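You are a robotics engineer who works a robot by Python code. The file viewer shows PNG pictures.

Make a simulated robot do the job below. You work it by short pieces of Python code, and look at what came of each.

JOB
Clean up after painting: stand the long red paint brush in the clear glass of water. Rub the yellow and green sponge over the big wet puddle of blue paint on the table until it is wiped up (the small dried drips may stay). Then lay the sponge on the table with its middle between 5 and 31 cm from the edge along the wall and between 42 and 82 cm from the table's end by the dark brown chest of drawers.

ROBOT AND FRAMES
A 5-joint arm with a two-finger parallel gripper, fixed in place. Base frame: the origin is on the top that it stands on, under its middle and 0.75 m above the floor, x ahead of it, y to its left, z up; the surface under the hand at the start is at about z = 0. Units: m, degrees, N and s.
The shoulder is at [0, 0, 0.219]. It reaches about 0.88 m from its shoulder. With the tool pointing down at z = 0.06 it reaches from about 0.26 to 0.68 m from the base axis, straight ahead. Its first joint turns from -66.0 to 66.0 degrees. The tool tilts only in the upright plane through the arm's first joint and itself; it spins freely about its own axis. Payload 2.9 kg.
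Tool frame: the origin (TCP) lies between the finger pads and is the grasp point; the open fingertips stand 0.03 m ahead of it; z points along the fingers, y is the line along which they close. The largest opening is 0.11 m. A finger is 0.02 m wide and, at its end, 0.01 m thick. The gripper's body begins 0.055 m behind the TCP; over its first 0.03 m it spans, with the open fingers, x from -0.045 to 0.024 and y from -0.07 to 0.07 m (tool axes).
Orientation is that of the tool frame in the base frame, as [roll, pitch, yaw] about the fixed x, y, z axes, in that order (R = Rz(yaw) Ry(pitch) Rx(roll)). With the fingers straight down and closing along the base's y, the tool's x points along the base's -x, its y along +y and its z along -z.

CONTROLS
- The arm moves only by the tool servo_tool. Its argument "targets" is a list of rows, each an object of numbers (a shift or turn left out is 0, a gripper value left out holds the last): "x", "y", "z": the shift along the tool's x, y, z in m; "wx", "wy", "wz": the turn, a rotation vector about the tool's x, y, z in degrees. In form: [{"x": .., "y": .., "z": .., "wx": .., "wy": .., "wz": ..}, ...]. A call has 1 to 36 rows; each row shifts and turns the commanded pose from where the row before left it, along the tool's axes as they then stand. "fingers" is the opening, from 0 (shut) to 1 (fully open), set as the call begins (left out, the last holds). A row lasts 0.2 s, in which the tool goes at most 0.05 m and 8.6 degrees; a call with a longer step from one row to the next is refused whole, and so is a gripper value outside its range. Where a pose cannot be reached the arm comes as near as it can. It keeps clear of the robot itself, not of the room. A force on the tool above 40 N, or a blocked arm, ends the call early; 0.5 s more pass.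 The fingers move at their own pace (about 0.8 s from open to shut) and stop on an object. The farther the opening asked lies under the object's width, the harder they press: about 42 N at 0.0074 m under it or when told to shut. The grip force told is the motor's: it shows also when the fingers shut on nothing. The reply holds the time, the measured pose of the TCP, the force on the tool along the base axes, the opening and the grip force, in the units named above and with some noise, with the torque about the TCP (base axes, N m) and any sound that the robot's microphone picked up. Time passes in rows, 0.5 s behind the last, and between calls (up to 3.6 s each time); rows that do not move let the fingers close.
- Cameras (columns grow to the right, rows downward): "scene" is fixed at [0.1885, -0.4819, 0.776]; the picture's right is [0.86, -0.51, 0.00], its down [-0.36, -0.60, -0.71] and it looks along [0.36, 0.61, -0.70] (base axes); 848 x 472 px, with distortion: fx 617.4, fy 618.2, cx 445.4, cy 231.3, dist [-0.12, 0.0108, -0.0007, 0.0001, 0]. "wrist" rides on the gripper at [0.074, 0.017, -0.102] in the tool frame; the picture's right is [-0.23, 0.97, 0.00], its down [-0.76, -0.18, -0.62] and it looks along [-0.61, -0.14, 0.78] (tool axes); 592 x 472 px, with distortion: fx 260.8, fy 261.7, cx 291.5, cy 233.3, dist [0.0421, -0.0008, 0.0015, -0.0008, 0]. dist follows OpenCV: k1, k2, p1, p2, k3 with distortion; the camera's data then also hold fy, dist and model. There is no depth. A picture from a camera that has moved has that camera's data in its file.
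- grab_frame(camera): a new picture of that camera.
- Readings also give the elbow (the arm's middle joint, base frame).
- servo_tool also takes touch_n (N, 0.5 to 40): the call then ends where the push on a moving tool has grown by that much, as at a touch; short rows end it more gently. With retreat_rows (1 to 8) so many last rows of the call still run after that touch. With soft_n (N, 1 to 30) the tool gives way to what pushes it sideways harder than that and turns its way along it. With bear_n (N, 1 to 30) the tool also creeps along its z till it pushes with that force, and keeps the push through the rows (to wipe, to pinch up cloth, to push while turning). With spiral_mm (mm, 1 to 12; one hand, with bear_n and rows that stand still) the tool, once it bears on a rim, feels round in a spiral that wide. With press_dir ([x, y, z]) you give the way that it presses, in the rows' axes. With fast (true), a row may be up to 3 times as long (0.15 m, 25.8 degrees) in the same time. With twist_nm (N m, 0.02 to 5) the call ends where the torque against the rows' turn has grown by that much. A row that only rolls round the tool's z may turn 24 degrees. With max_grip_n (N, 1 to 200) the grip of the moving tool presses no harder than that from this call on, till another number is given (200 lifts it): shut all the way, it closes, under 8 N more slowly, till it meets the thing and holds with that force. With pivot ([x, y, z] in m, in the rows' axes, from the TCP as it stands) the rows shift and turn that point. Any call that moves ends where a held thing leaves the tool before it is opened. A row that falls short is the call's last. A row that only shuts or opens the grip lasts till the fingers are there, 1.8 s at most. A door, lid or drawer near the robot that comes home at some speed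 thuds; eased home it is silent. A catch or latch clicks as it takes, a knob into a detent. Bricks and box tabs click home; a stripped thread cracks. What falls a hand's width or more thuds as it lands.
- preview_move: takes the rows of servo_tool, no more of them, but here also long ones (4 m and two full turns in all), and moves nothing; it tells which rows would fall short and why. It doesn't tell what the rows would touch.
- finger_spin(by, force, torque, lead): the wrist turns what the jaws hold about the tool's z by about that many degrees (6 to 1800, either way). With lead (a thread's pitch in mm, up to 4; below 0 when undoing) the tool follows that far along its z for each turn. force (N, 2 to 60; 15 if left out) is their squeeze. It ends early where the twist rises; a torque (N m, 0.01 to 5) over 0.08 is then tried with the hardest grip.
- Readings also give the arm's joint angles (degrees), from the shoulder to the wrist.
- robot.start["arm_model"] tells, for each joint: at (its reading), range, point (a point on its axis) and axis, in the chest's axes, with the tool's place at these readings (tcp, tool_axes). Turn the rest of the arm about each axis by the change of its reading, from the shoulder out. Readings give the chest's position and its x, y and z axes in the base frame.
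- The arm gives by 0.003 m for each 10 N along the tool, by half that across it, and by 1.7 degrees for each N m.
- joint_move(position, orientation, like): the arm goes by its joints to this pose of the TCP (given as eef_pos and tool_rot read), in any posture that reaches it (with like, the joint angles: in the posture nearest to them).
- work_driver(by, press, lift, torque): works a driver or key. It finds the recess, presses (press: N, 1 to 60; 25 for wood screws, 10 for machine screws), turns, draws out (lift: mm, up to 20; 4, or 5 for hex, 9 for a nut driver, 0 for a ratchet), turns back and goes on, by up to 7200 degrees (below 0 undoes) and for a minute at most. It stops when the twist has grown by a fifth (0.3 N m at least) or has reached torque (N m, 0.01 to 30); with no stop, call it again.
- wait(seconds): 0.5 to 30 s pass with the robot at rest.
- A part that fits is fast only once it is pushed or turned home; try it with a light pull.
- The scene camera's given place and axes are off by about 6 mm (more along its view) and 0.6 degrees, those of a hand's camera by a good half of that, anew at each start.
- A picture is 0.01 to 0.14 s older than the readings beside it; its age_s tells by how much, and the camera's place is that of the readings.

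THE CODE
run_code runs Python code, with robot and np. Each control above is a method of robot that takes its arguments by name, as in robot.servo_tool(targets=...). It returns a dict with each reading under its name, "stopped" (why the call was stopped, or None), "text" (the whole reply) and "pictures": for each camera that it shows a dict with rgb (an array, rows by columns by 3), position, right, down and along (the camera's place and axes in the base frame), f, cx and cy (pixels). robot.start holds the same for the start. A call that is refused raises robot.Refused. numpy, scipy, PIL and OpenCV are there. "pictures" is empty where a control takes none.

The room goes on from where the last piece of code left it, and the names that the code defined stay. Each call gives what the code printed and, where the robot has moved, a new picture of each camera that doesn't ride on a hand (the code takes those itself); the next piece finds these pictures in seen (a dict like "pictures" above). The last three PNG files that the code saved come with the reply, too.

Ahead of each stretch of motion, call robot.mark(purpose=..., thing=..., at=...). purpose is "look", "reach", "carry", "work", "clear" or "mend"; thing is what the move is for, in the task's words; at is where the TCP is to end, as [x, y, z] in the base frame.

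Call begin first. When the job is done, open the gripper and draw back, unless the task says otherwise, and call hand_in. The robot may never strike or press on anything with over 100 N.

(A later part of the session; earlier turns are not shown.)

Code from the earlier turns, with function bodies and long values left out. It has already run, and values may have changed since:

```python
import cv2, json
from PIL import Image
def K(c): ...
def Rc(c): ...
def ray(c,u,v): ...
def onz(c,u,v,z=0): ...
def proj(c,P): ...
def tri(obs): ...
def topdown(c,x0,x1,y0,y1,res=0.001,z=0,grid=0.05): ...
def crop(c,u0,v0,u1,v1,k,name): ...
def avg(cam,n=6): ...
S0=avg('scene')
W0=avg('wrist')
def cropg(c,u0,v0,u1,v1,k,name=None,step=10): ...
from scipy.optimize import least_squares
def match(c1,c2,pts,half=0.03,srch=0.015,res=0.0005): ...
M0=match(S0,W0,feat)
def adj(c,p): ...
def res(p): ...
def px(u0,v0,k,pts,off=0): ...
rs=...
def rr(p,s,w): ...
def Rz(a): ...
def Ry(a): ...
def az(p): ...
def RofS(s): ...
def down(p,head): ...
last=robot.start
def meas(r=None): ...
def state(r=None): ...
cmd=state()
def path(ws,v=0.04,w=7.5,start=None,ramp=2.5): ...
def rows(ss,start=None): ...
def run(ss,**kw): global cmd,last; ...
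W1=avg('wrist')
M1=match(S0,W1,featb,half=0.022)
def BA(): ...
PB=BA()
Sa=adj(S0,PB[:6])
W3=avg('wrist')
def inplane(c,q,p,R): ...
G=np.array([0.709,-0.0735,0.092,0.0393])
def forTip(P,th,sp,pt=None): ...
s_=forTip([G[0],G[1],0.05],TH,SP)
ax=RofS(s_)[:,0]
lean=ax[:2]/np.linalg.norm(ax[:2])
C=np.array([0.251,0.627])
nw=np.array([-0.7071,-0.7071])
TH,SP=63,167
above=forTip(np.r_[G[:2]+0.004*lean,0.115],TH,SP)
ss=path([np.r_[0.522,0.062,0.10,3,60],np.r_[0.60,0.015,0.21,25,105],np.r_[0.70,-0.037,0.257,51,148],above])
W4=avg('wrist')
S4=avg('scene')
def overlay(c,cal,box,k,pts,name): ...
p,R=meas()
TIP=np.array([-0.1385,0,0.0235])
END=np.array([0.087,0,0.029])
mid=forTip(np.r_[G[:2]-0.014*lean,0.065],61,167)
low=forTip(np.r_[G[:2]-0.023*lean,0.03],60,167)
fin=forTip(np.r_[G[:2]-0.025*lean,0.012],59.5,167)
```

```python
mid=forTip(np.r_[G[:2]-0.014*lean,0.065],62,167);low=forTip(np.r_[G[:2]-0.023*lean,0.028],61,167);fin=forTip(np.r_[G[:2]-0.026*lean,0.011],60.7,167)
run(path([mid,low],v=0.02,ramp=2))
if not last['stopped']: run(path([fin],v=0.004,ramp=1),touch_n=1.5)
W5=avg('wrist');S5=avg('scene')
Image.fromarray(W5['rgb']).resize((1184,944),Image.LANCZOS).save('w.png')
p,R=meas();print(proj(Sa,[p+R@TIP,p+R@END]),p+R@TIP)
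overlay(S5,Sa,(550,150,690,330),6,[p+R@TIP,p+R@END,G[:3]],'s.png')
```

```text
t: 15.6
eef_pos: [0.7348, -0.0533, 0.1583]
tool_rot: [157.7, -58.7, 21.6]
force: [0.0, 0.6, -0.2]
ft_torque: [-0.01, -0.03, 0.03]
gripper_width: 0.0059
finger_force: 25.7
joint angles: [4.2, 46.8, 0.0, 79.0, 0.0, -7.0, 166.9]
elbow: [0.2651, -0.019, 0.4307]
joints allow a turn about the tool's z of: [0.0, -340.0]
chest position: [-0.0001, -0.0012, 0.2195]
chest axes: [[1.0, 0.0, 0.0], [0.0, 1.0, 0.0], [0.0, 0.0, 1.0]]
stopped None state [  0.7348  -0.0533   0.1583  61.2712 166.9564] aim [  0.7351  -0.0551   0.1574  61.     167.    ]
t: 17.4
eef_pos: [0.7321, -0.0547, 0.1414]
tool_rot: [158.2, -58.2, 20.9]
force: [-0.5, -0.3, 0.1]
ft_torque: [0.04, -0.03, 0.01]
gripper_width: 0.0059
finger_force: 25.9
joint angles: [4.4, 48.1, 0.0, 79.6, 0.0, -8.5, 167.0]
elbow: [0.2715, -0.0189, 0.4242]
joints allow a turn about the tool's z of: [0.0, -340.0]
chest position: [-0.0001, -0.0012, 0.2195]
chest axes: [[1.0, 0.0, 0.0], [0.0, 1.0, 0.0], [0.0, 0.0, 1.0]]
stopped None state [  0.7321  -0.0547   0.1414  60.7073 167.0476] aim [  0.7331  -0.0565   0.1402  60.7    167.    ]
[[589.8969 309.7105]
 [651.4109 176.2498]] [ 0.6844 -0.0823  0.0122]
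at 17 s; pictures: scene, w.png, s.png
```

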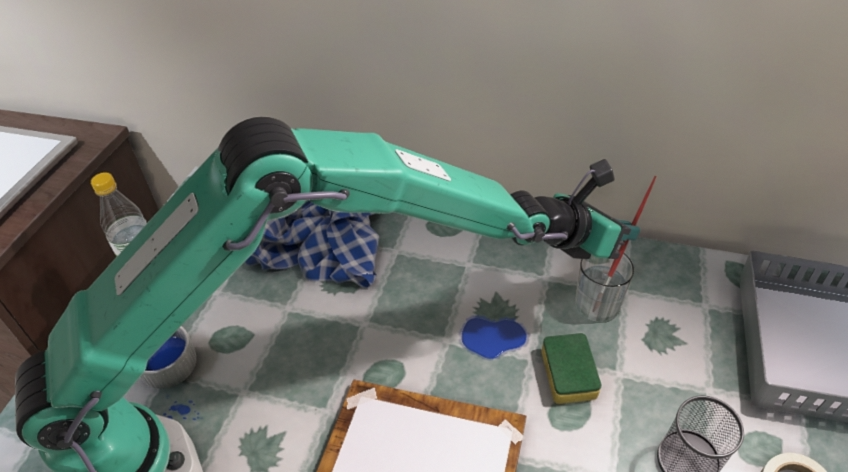

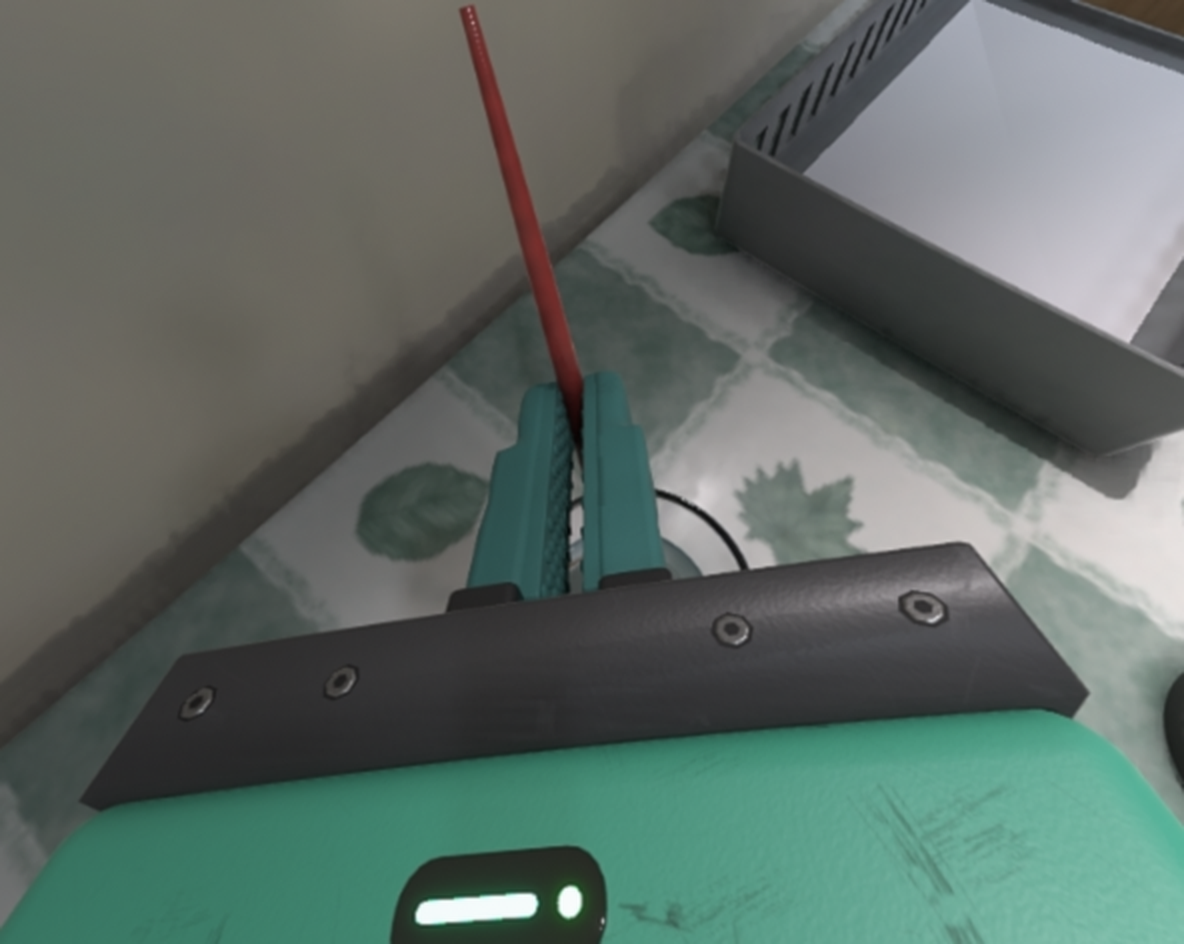

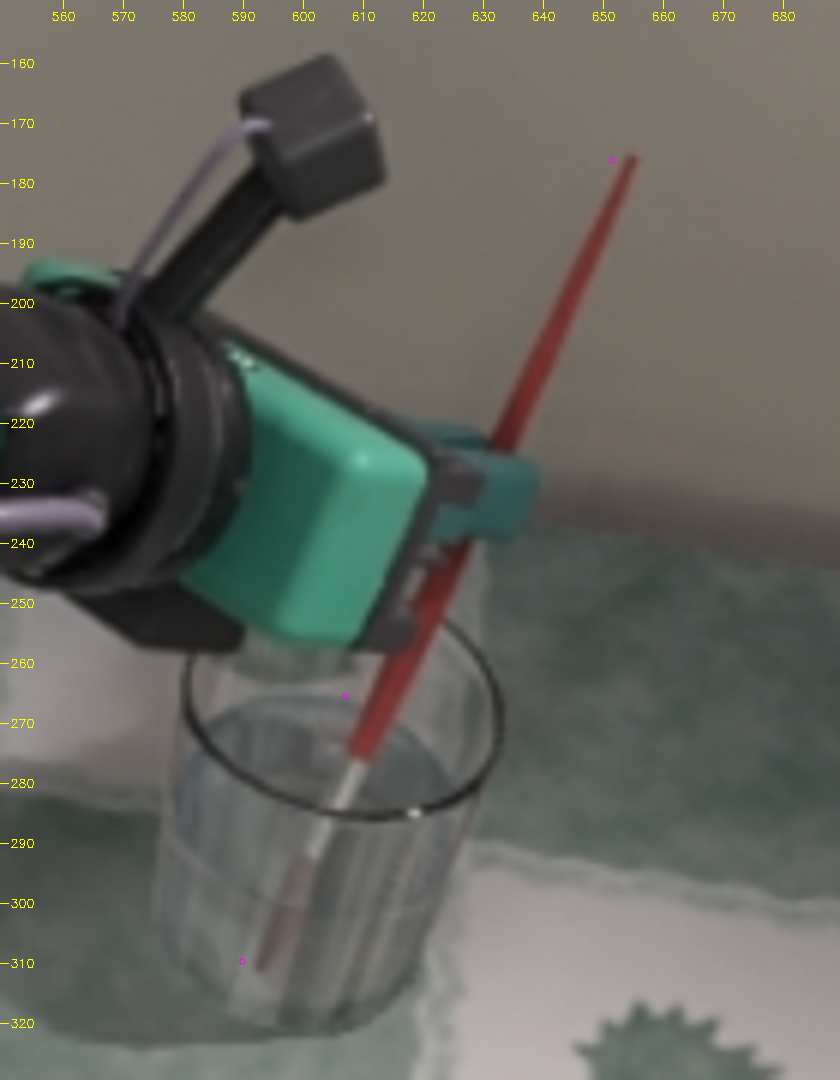

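```python
W5a=adj(W5,PB[6:12])
r5=px(0,0,2,[(657,493),(700,511),(730,540),(746,568),(575,503)])
def rr5(p): return [np.linalg.norm(onz(Sa,*q,p[2])[:2]-p[:2])-p[3] for q in rs]+[np.linalg.norm(onz(W5a,*q,p[2])[:2]-p[:2])-p[3] for q in r5]
g=least_squares(rr5,G);print(g.x,g.fun[-5:])
g2=least_squares(lambda c:[np.linalg.norm(onz(W5a,*q,G[2])[:2]-c)-G[3] for q in r5],G[:2]);print(g2.x,g2.fun)
t=p+R@TIP;e=p+R@END;q=t+(e-t)*(G[2]-t[2])/(e[2]-t[2])
print('tip',t[:2]-g2.x,'rim',q[:2]-g2.x,np.linalg.norm(q[:2]-g2.x))
print(inplane(Sa,px(550,150,6,[(258,972)])[0],p,R),inplane(Sa,px(550,150,6,[(633,156)])[0],p,R))
```

```text
[ 0.7072 -0.0729  0.092   0.0385] [-0.0031 -0.0024 -0.0018 -0.0013 -0.0025]
[ 0.7034 -0.0719] [ 0.      0.0003  0.     -0.0003 -0.0002]
tip [-0.019  -0.0103] rim [0.0299 0.0074] 0.030785954961822463
[-0.142  -0.      0.0321] [ 0.0892 -0.      0.0368]
at 17 s; pictures: none, as the robot has not moved
```

```python
back=cmd.copy();back[:3]=cmd[:3]-0.06*RofS(cmd)[:,2]+[0,0,0.01]
robot.mark(purpose='clear',thing='long red paint brush',at=[float(x) for x in back[:3]])
run([cmd],fingers=0.3)
W6=avg('wrist');S6=avg('scene')
Image.fromarray(W6['rgb']).resize((1184,944),Image.LANCZOS).save('w.png')
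cropg(S6,550,150,690,330,6,'s.png')
```

```text
t: 18.2
eef_pos: [0.732, -0.0546, 0.1412]
tool_rot: [158.2, -58.2, 20.9]
force: [0.2, 0.2, -0.5]
mean force: [-0.14, -0.05, -0.07]
ft_torque: [0.03, -0.02, -0.01]
gripper_width: 0.033
finger_force: 0.1
joint angles: [4.4, 48.1, 0.0, 79.6, 0.0, -8.5, 167.0]
elbow: [0.2715, -0.0189, 0.4242]
joints allow a turn about the tool's z of: [0.0, -340.0]
chest position: [-0.0001, -0.0012, 0.2195]
chest axes: [[1.0, 0.0, 0.0], [0.0, 1.0, 0.0], [0.0, 0.0, 1.0]]
stopped None state [  0.732   -0.0546   0.1412  60.7073 167.0511] aim [  0.7331  -0.0565   0.1402  60.7    167.    ]
at 18 s; pictures: scene, w.png, s.png
```

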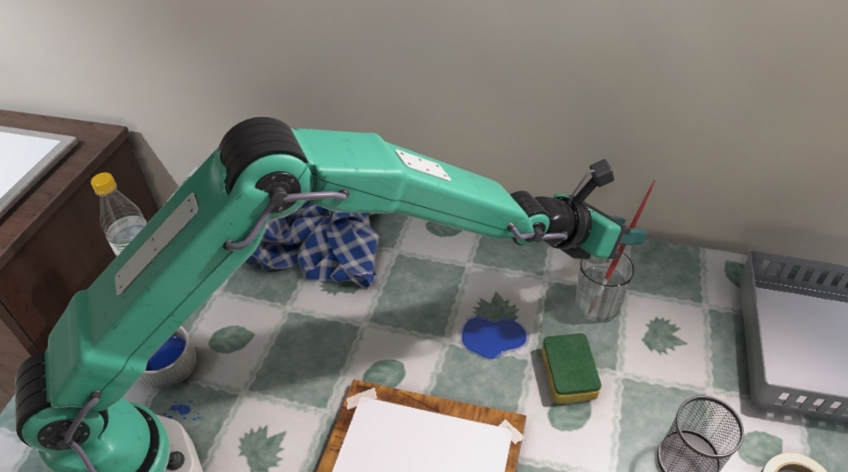

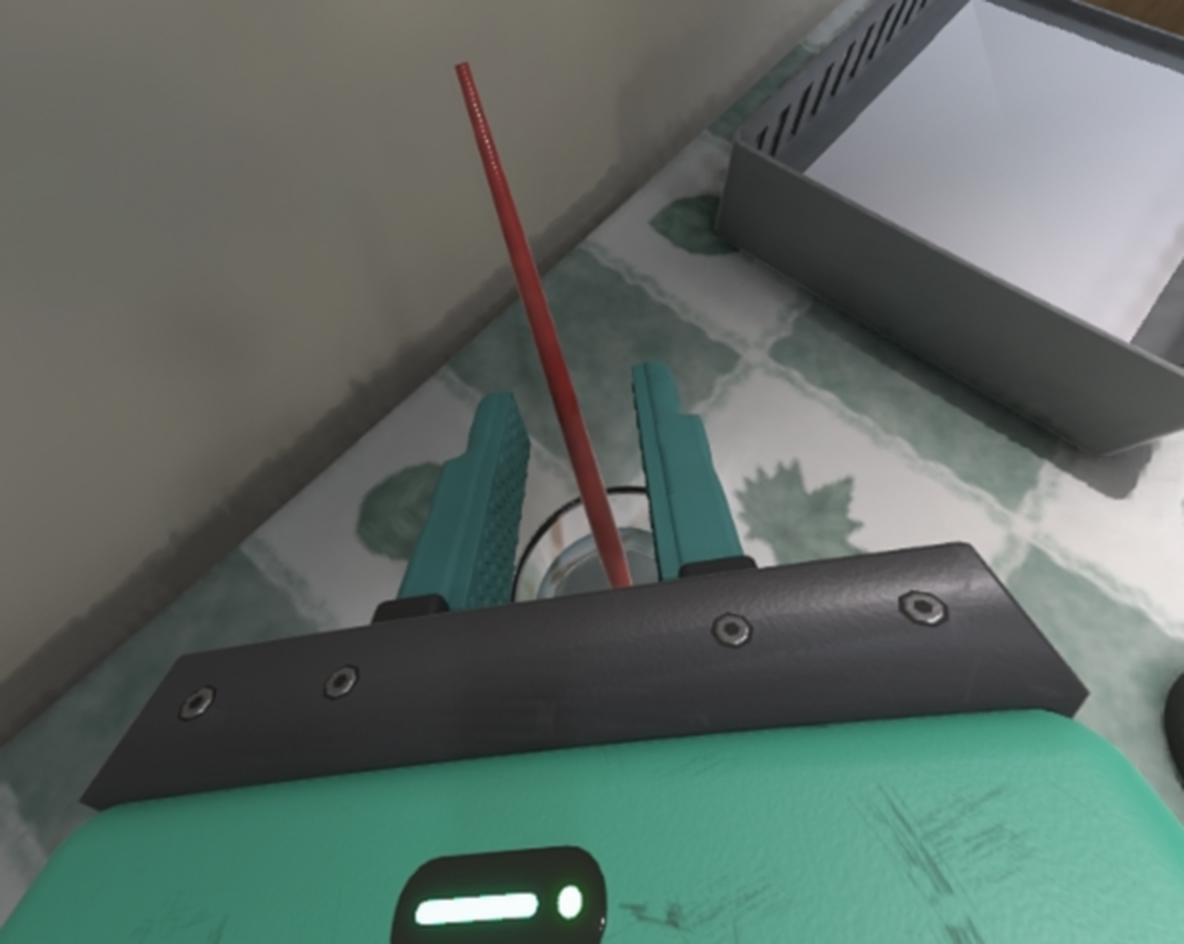

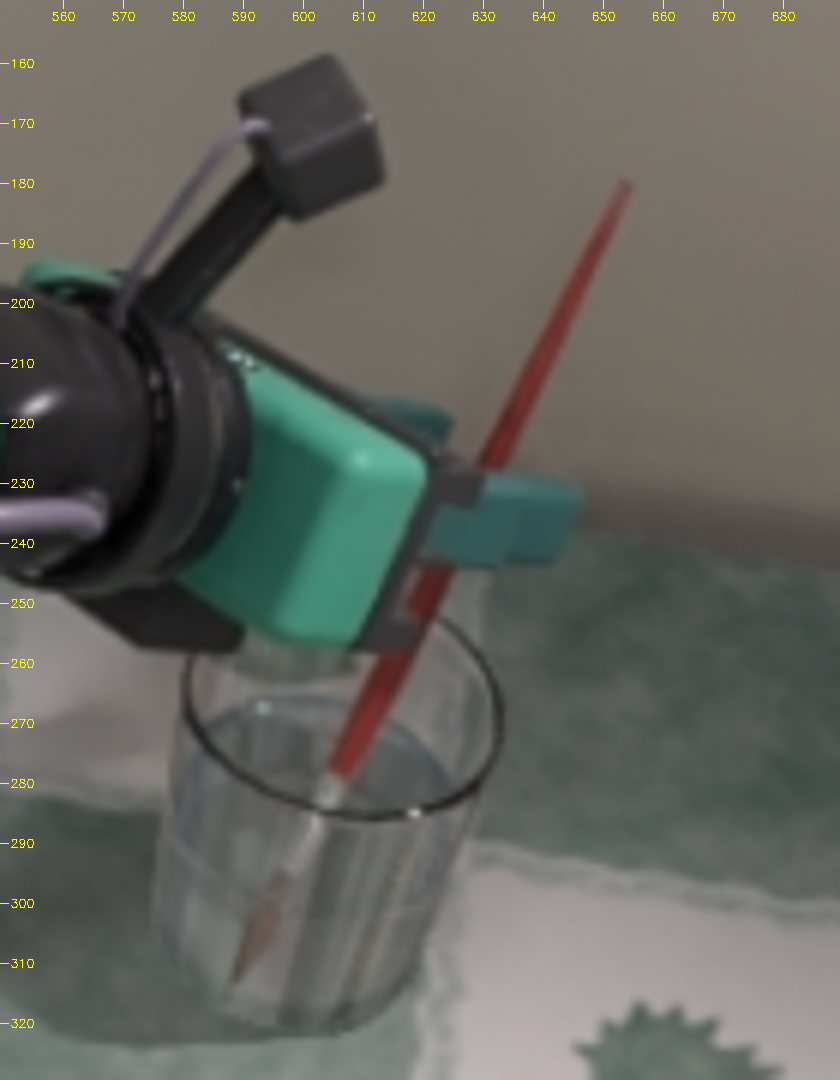

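```python
M5=match(S0,W5,[(0.78,0.025),(0.765,-0.175),(0.87,-0.17),(0.79,-0.08),(0.75,-0.27),(0.77,0.06),(0.96,-0.14),(0.83,-0.02),(0.82,-0.12)],half=0.025,srch=0.025)
for m in M5: print(np.array(m[2]))
views=[(W0,M0),(W1,M1),(W5,M5)]
PB=BA();Sa=adj(S0,PB[:6]);Wa=adj(adj(W0,PB[6:12]),PB[13:19])
g=least_squares(rr,[.71,-.07,.09,.04],args=(Sa,Wa));print('rim',g.x);G=g.x
for z in (0.028,0.031):
    a=np.array([onz(Sa,*q,z) for q in px(530,322,10,[(128,155),(552,104),(728,668),(272,718)])])
    b=np.array([onz(Wa,*q,z) for q in px(215,150,10,[(1425,498),(1380,748),(938,672),(958,412)],800)])
    print(a.mean(0),b.mean(0))
sp=(a.mean(0)+b.mean(0))[:2]/2;shead=-115.2
def hand_pts(w):
    P=[(x,sy*(w/2+t),z) for x in(-.01,.01) for sy in(-1,1) for t in(0,.015) for z in np.linspace(-.055,.03,8)]
    P+=[(x,y,z) for x in np.linspace(-.045,.024,5) for y in np.linspace(-.07,.07,9) for z in(-.055,-.085)]
    P+=[(x,y,z) for x in(.055,.11) for y in(-.005,.04) for z in(-.09,-.14)]
    return np.array(P)
def clear(s,w):
    P=s[:3]+hand_pts(w)@RofS(s).T
    return np.hypot(np.maximum(0,np.linalg.norm(P[:,:2]-G[:2],axis=1)-G[3]),np.maximum(0,P[:,2]-G[2])).min()
presp=down(np.r_[sp,0.095],shead)
sA=path([back],v=0.03,ramp=2);sB=path([np.r_[0.625,-0.115,0.16,28,132],presp],start=back)
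for s in list(sA)+list(sB): print(s,round(clear(s,0.095),3))
print(robot.preview_move(targets=rows(list(sA)+list(sB)))['text'])
```

```text
[ 0.87   -0.17   -0.0215  0.0015  0.9456]
[ 0.77    0.06   -0.0155 -0.0055  0.9693]
[ 0.96   -0.14   -0.025  -0.0005  0.8138]
[ 0.2929  0.2115  1.0111  0.3967  0.5951 -1.4086  0.25   -2.3418 -0.887
  0.2448 -0.3058  0.2048 -0.096   0.1665 -0.2586 -0.2179  0.1233 -0.2026
 -0.1725 -0.065   0.1341  0.2948  0.1088  0.0751  0.4561 -0.0441 -0.2242
 -0.1774 -0.1349  0.0056 -0.1922] 0.5990121885247454
rim [ 0.7067 -0.0727  0.0917  0.0392]
[ 0.5889 -0.1482  0.028 ] [ 0.5895 -0.1501  0.028 ]
[ 0.5872 -0.1496  0.031 ] [ 0.5877 -0.1491  0.031 ]
[  0.7254  -0.0559   0.1459  60.7    167.    ] 0.038
[  0.707   -0.0545   0.1599  60.7    167.    ] 0.043
[  0.6885  -0.0531   0.1738  60.7    167.    ] 0.055
[  0.6809  -0.0525   0.1795  60.7    167.    ] 0.06
[  0.678   -0.0559   0.1795  59.1838 165.4065] 0.058
[  0.6714  -0.0637   0.1789  55.6381 161.6687] 0.052
[  0.6622  -0.0745   0.1772  50.5558 156.2835] 0.046
[  0.6532  -0.0848   0.1745  45.4586 150.8501] 0.042
[  0.6445  -0.0945   0.1709  40.3533 145.376 ] 0.043
[  0.6362  -0.1035   0.1667  35.2478 139.87  ] 0.046
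[  0.6283  -0.1117   0.1621  30.1509 134.3421] 0.051
[  0.6207  -0.1193   0.1566  25.0696 128.7994] 0.06
[  0.6134  -0.1264   0.1483  20.0015 123.2356] 0.07
[  0.6064  -0.133    0.1374  14.9531 117.658 ] 0.066
[  0.5997  -0.1391   0.1246   9.9319 112.0761] 0.066
[  0.5934  -0.1446   0.1102   4.9453 106.4994] 0.069
[  0.5892  -0.148    0.0996   1.4789 102.6035] 0.071
[  0.5875  -0.1493   0.095   -0.     100.9366] 0.072
every row is in reach
at 18 s; pictures: scene
```

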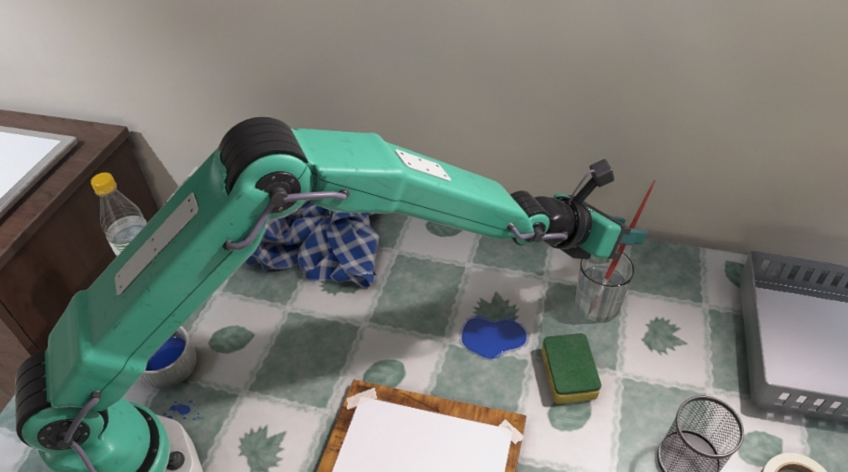

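```python
run(sA)
robot.mark(purpose='reach',thing='yellow and green sponge',at=[float(sp[0]),float(sp[1]),0.04])
if not last['stopped']: run(sB,fingers=0.86)
W7=avg('wrist');S7=avg('scene')
Image.fromarray(W7['rgb']).resize((1184,944),Image.LANCZOS).save('w.png')
Image.fromarray(np.hstack([topdown(adj(W7,PB[6:12]),0.5,0.68,-0.24,-0.06,0.00025,z=0.031),topdown(Sa,0.5,0.68,-0.24,-0.06,0.00025,z=0.031)])).save('t.png')
```

```text
t: 19.6
eef_pos: [0.6804, -0.0526, 0.1797]
tool_rot: [158.2, -58.2, 20.9]
force: [0.9, 0.5, -0.2]
ft_torque: [0.0, -0.01, 0.0]
gripper_width: 0.033
finger_force: 0.1
joint angles: [4.4, 36.8, 0.0, 93.0, 0.0, -10.5, 167.0]
elbow: [0.2242, -0.0172, 0.4726]
joints allow a turn about the tool's z of: [0.0, -340.0]
chest position: [-0.0001, -0.0012, 0.2195]
chest axes: [[1.0, 0.0, 0.0], [0.0, 1.0, 0.0], [0.0, 0.0, 1.0]]
stopped None state [  0.6804  -0.0526   0.1797  60.7073 166.9754] aim [  0.6809  -0.0525   0.1795  60.7    167.    ]
t: 22.9
eef_pos: [0.588, -0.1495, 0.0959]
tool_rot: [-179.9, 0.0, 64.7]
force: [-0.5, 0.1, 0.3]
ft_torque: [0.02, 0.0, 0.03]
gripper_width: 0.0948
finger_force: 0.1
joint angles: [14.3, 51.3, 0.0, 62.9, 0.0, 65.9, 101.1]
elbow: [0.2778, -0.0737, 0.4084]
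joints allow a turn about the tool's z of: [70.0, -270.0]
chest position: [-0.0001, -0.0012, 0.2195]
chest axes: [[1.0, 0.0, 0.0], [0.0, 1.0, 0.0], [0.0, 0.0, 1.0]]
stopped None state [  0.588   -0.1495   0.0959  -0.0982 101.0347] aim [  0.5875  -0.1493   0.095   -0.     100.9366]
at 23 s; pictures: scene, w.png, t.png
```

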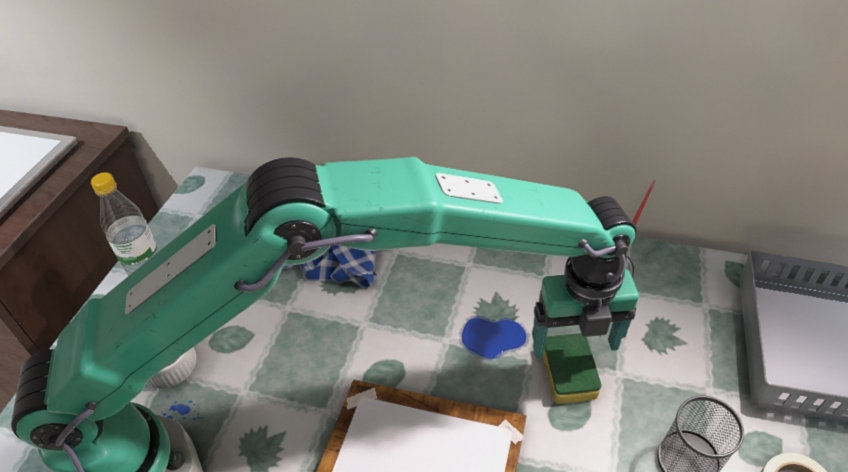

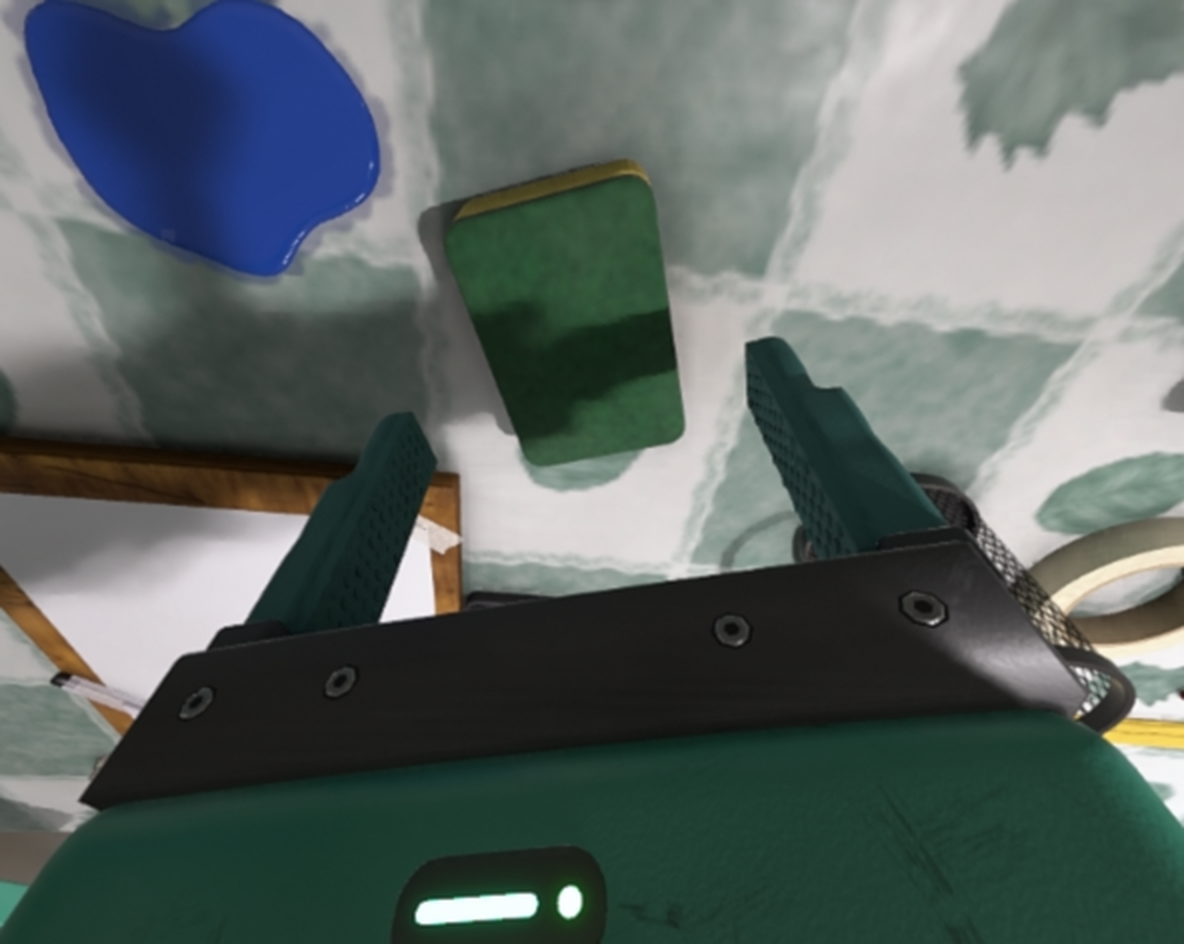

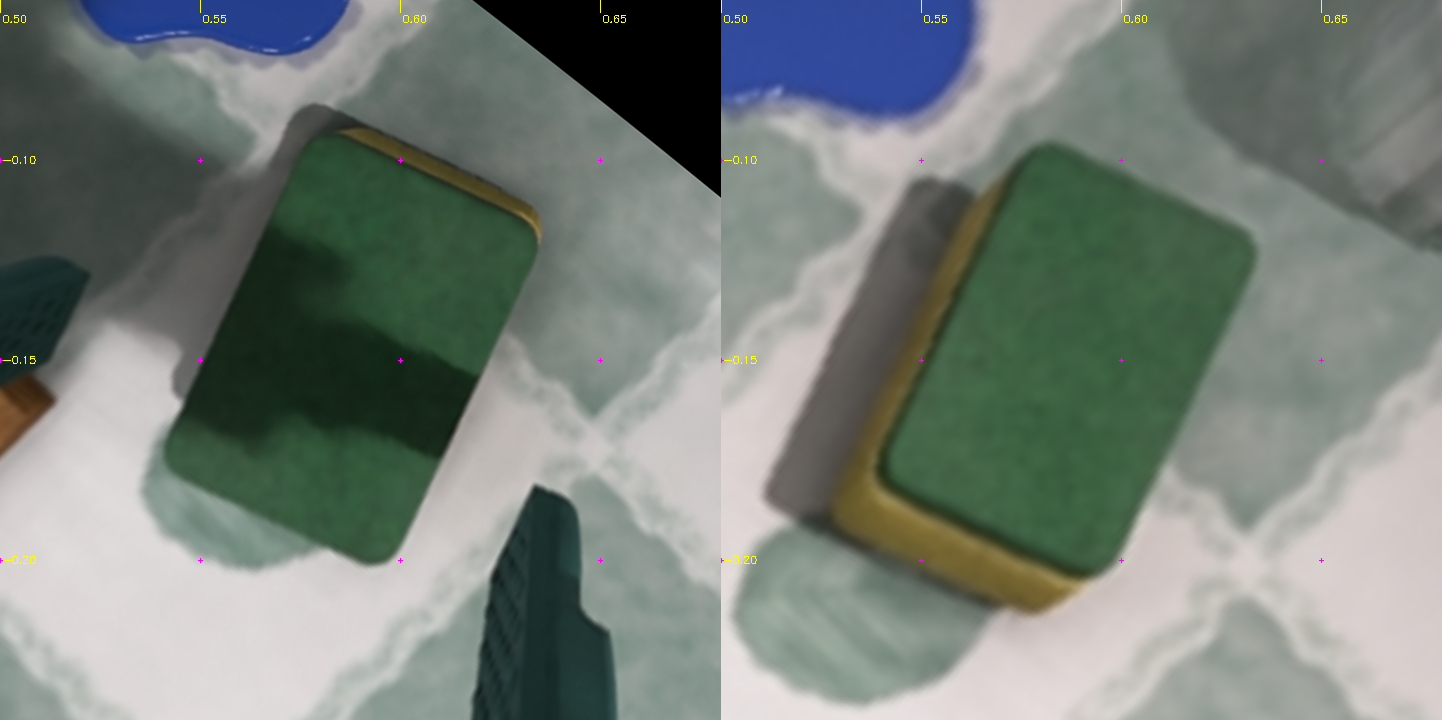

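```python
sp=np.array([0.5878,-0.148])
run(path([down(np.r_[sp,0.0395],shead)],v=0.025,ramp=2))
if not last['stopped']: run([cmd],fingers=0.45,max_grip_n=25)
W8=avg('wrist');S8=avg('scene')
Image.fromarray(W8['rgb']).resize((1184,944),Image.LANCZOS).save('w.png')
cropg(S8,500,290,660,420,6,'s.png')
```

```text
t: 24.0
eef_pos: [0.5877, -0.1475, 0.0393]
tool_rot: [-179.6, -0.1, 64.6]
force: [-1.2, -0.4, -0.3]
ft_torque: [0.0, 0.03, 0.04]
gripper_width: 0.0948
finger_force: 0.0
joint angles: [14.0, 55.8, 0.0, 64.3, 0.0, 60.1, 101.3]
elbow: [0.2915, -0.0722, 0.3849]
joints allow a turn about the tool's z of: [70.0, -270.0]
chest position: [-0.0001, -0.0012, 0.2195]
chest axes: [[1.0, 0.0, 0.0], [0.0, 1.0, 0.0], [0.0, 0.0, 1.0]]
stopped None state [  0.5877  -0.1475   0.0393  -0.3726 101.3101] aim [  0.5878  -0.148    0.0395   0.     101.0675]
t: 26.0
eef_pos: [0.5879, -0.1475, 0.0396]
tool_rot: [-179.7, -0.1, 64.6]
force: [0.4, -0.4, 1.2]
mean force: [0.18, 0.09, 0.24]
ft_torque: [-0.01, 0.0, 0.01]
gripper_width: 0.0497
finger_force: 5.1
joint angles: [14.0, 55.8, 0.0, 64.3, 0.0, 60.1, 101.3]
elbow: [0.2915, -0.0722, 0.3849]
joints allow a turn about the tool's z of: [70.0, -270.0]
chest position: [-0.0001, -0.0012, 0.2195]
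chest axes: [[1.0, 0.0, 0.0], [0.0, 1.0, 0.0], [0.0, 0.0, 1.0]]
stopped None state [  0.5879  -0.1475   0.0396  -0.2745 101.315 ] aim [  0.5878  -0.148    0.0395   0.     101.0675]
at 26 s; pictures: scene, w.png, s.png
```

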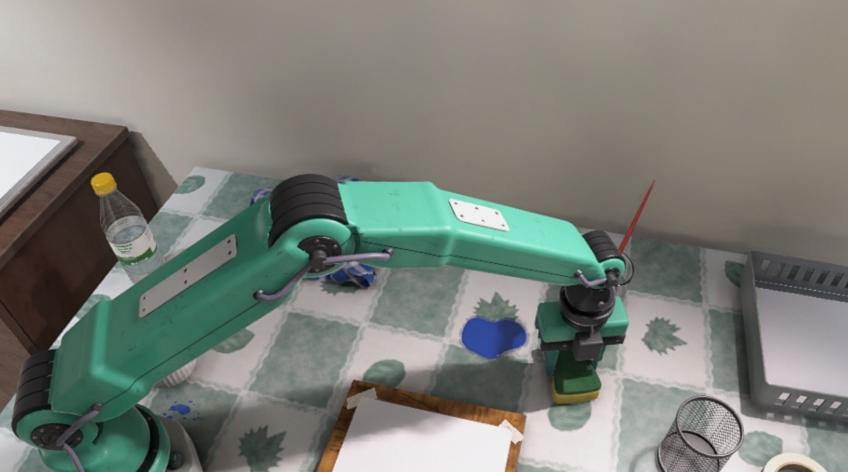

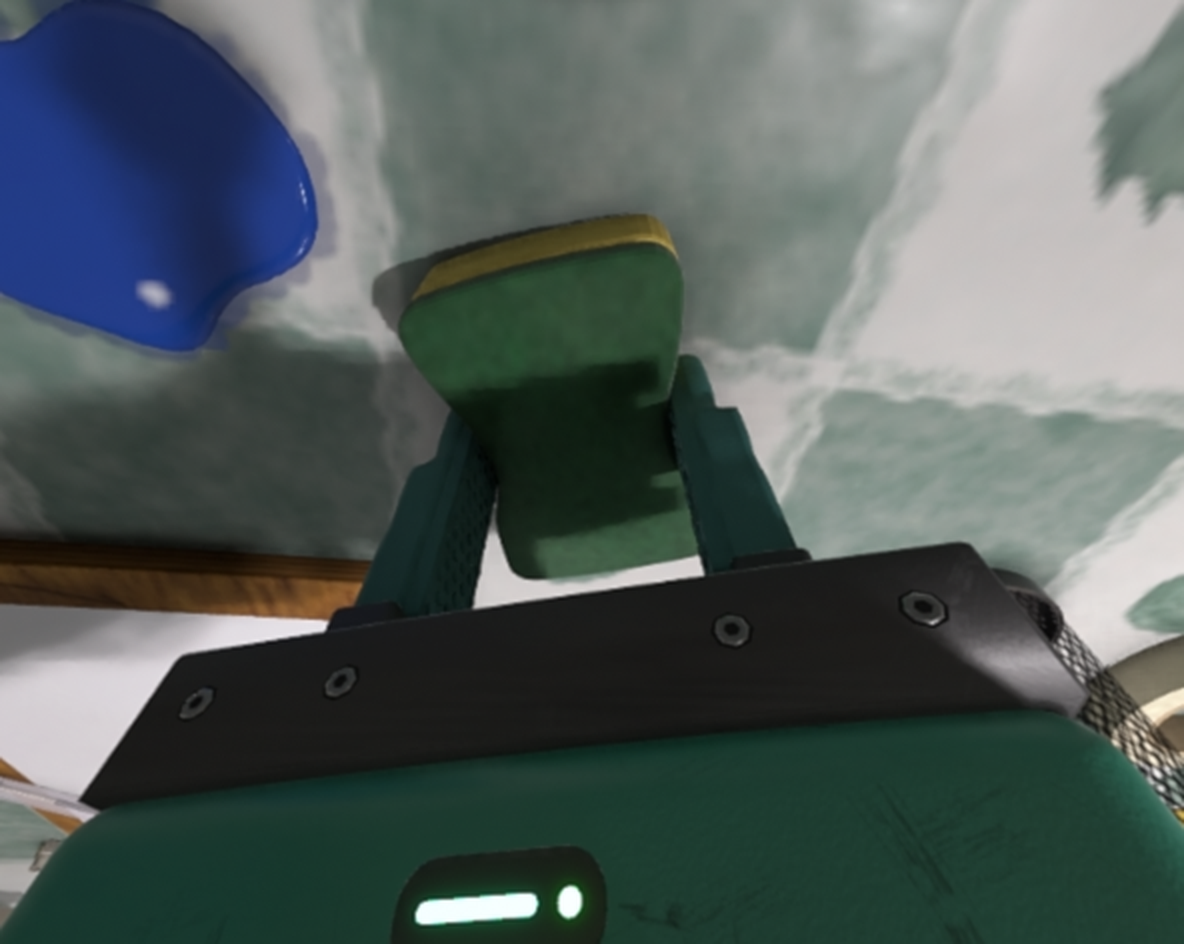

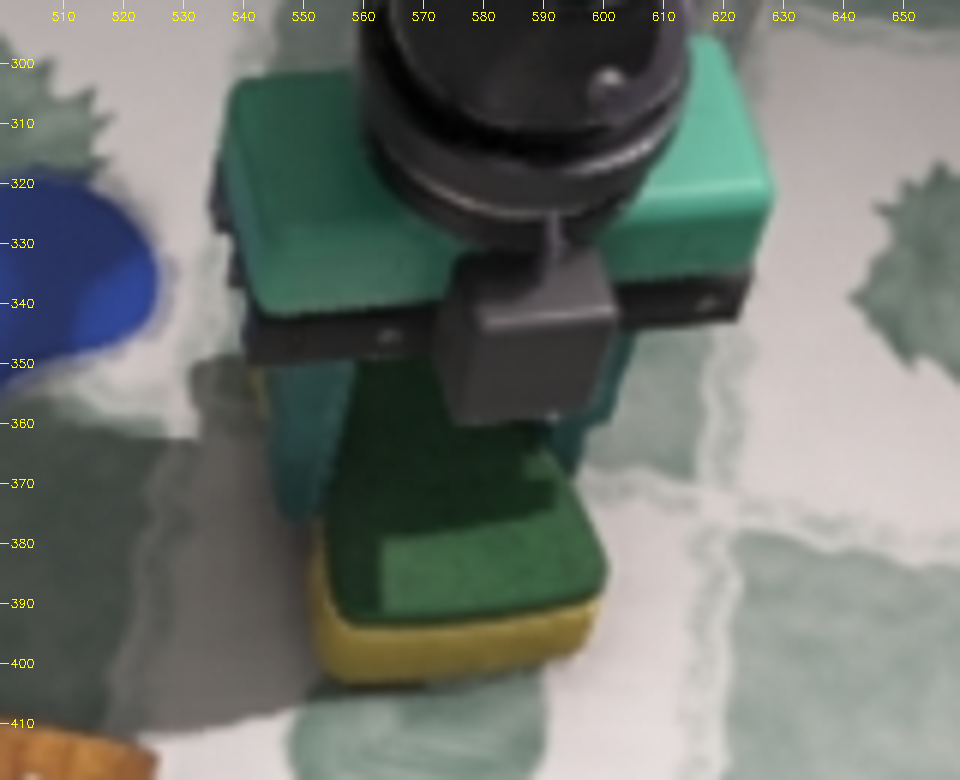

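```python
A_=np.array([np.cos(np.radians(64.8)),np.sin(np.radians(64.8))]);B_=np.array([A_[1],-A_[0]])
def blue(c,box=(0.44,0.66,-0.14,0.08),res=0.001):
    im=topdown(c,*box,res,grid=0).astype(float);m=(im[...,2]>1.35*im[...,0]+5)&(im[...,2]>1.25*im[...,1])
    j,i=np.nonzero(m);return np.stack([box[0]+i*res,box[3]-j*res],1)
P=blue(Sa);pc=P.mean(0);print(pc,len(P),((P-pc)@A_).min(),((P-pc)@A_).max(),((P-pc)@B_).min(),((P-pc)@B_).max())
P2=blue(adj(W7,PB[6:12]));print(P2.mean(0),len(P2),((P2-pc)@A_).min(),((P2-pc)@A_).max(),((P2-pc)@B_).min(),((P2-pc)@B_).max())
def at(a,b,z): return down(np.r_[pc+a*A_+b*B_,z],shead)
for a in(-.02,0,.02):
    print([round(clear(at(a,b,0.036),0.04),3) for b in(.03,.04,.045,.05)])
```

```text
[ 0.5308 -0.0354] 5743 -0.040527360782839784 0.03978880454617054 -0.04747497889362742 0.05146967525181817
[ 0.5306 -0.0342] 5589 -0.03871770667790774 0.038990514432376264 -0.047421710424291545 0.0510438959602531
[np.float64(0.045), np.float64(0.036), np.float64(0.031), np.float64(0.027)]
[np.float64(0.038), np.float64(0.028), np.float64(0.023), np.float64(0.018)]
[np.float64(0.036), np.float64(0.026), np.float64(0.021), np.float64(0.016)]
at 26 s; pictures: none, as the robot has not moved
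```

```python
st=at(0,0.04,0.039)
robot.mark(purpose='carry',thing='yellow and green sponge',at=[float(x) for x in st[:3]])
m1=down(np.r_[0.85*sp+0.15*st[:2],0.056],shead);m2=down(np.r_[0.12*sp+0.88*st[:2],0.056],shead)
run(path([m1,m2,st],v=0.02,ramp=2),fingers=0.36)
cropg(avg('scene'),440,250,660,420,5,'s.png')
Image.fromarray(avg('wrist')['rgb']).resize((1184,944),Image.LANCZOS).save('w.png')
```

```text
t: 28.2
eef_pos: [0.5675, -0.053, 0.0406]
tool_rot: [-179.7, -0.1, 64.6]
force: [-1.0, -0.6, 1.5]
ft_torque: [-0.03, -0.02, -0.01]
gripper_width: 0.0416
finger_force: 8.0
joint angles: [5.4, 49.7, 0.0, 76.2, 0.0, 54.2, 110.0]
elbow: [0.2784, -0.0252, 0.4155]
joints allow a turn about the tool's z of: [60.0, -280.0]
chest position: [-0.0001, -0.0012, 0.2195]
chest axes: [[1.0, 0.0, 0.0], [0.0, 1.0, 0.0], [0.0, 0.0, 1.0]]
stopped None state [  0.5675  -0.053    0.0406  -0.2475 110.0639] aim [  0.5669  -0.0524   0.039    0.     109.9175]
at 28 s; pictures: scene, s.png, w.png
```

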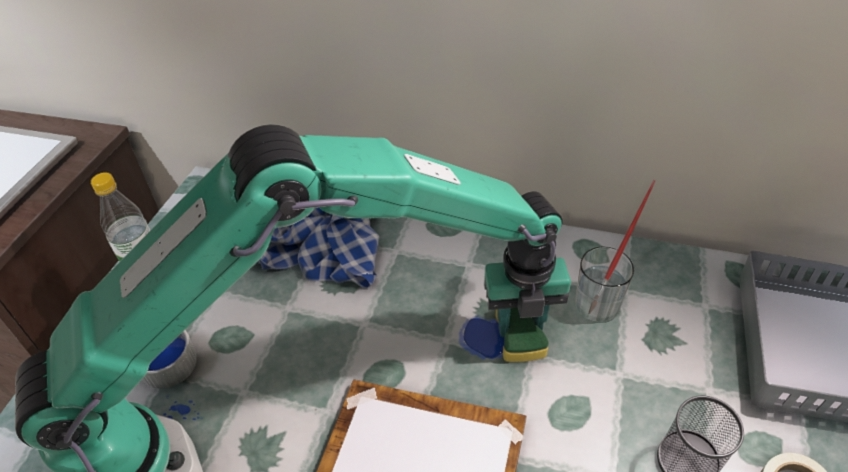

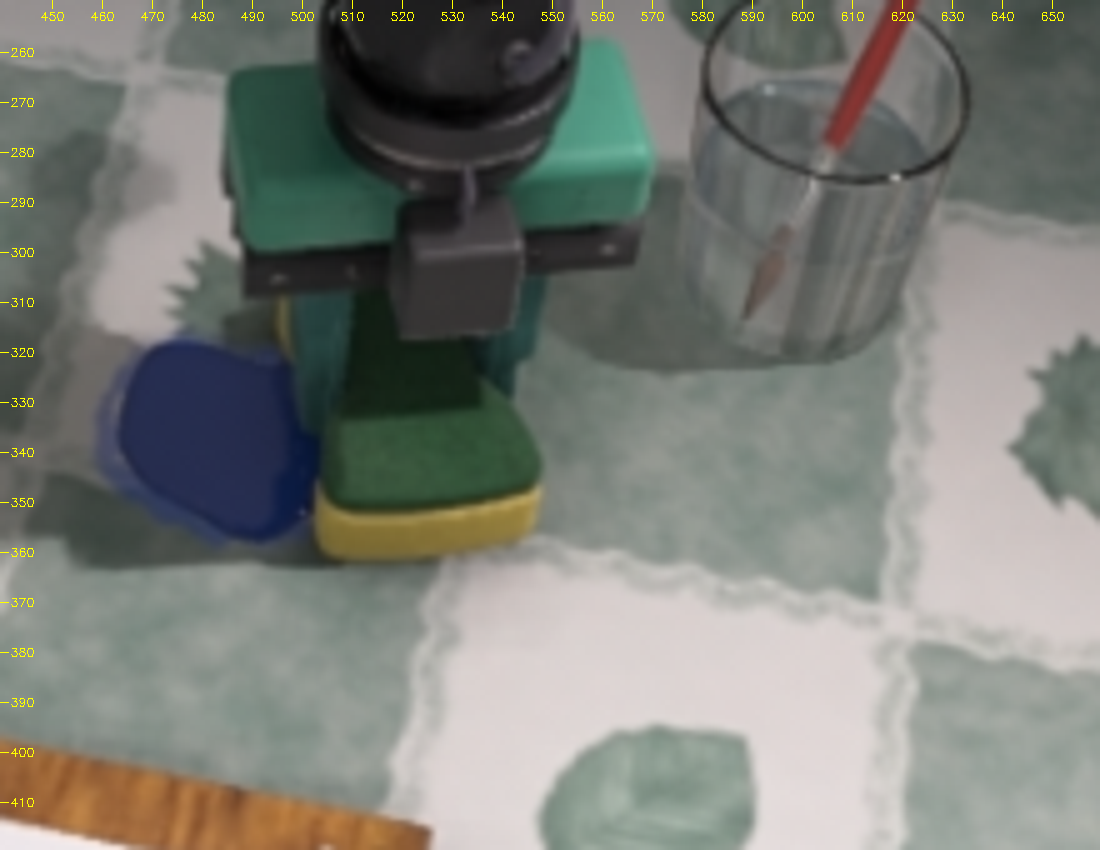

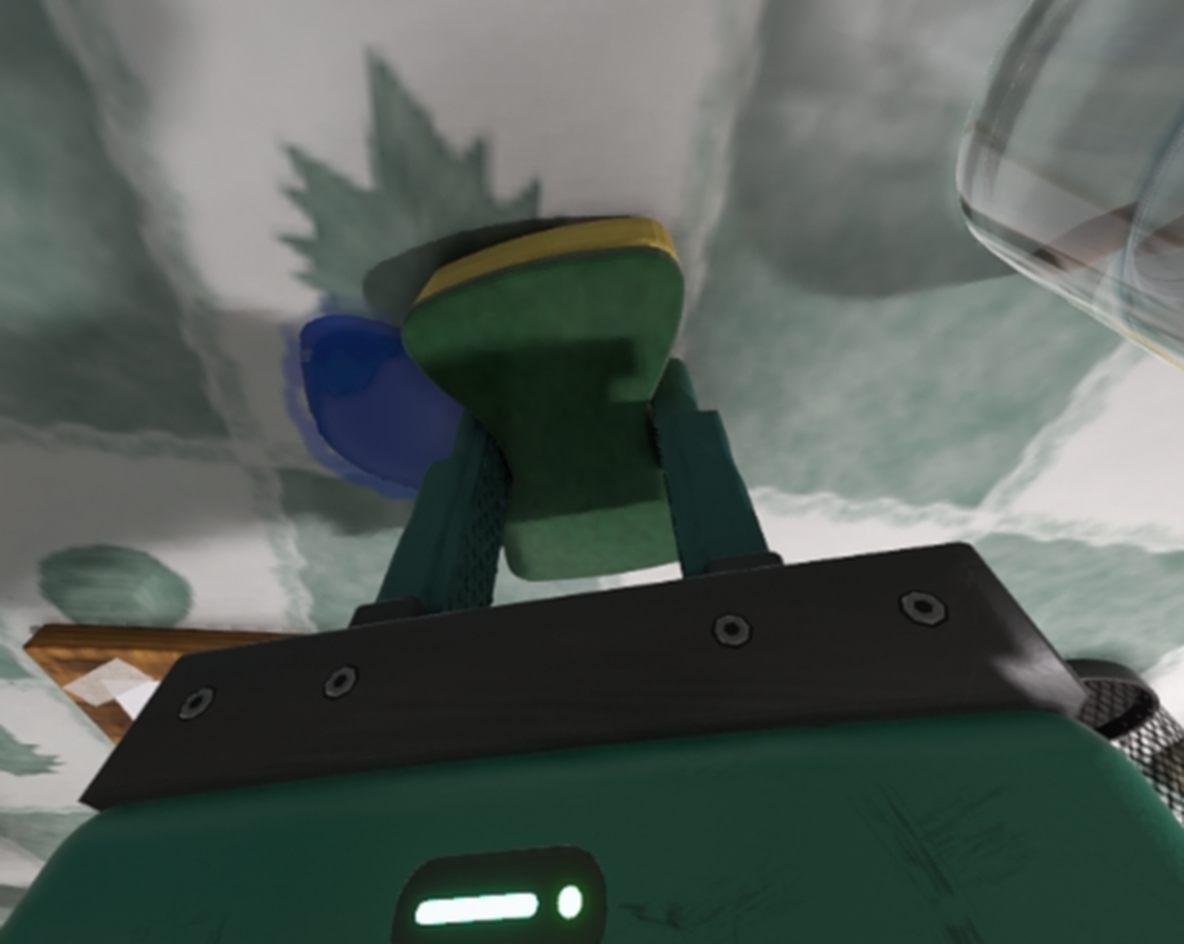

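```python
en=at(0,-0.05,cmd[2])
robot.mark(purpose='work',thing='big wet puddle of blue paint',at=[float(x) for x in en[:3]])
run(path([en],v=0.007,ramp=3),bear_n=4)
cropg(avg('scene'),400,250,620,420,5,'s.png')
Image.fromarray(avg('wrist')['rgb']).resize((1184,944),Image.LANCZOS).save('w.png')
```

```text
t: 31.9
eef_pos: [0.4866, -0.0144, 0.039]
tool_rot: [179.7, -0.1, 64.7]
force: [1.2, -2.0, 4.0]
ft_torque: [-0.1, -0.11, -0.02]
gripper_width: 0.0416
finger_force: 7.5
joint angles: [1.7, 38.3, 0.0, 98.7, 0.0, 42.8, 113.7]
elbow: [0.236, -0.0081, 0.4661]
joints allow a turn about the tool's z of: [50.0, -280.0]
chest position: [-0.0001, -0.0012, 0.2195]
chest axes: [[1.0, 0.0, 0.0001], [0.0, 1.0, 0.0], [-0.0001, 0.0, 1.0]]
stopped None state [  0.4866  -0.0144   0.039    0.3149 113.6051] aim [  0.4855  -0.0141   0.039    0.     113.5365]
at 33 s; pictures: scene, s.png, w.png
```

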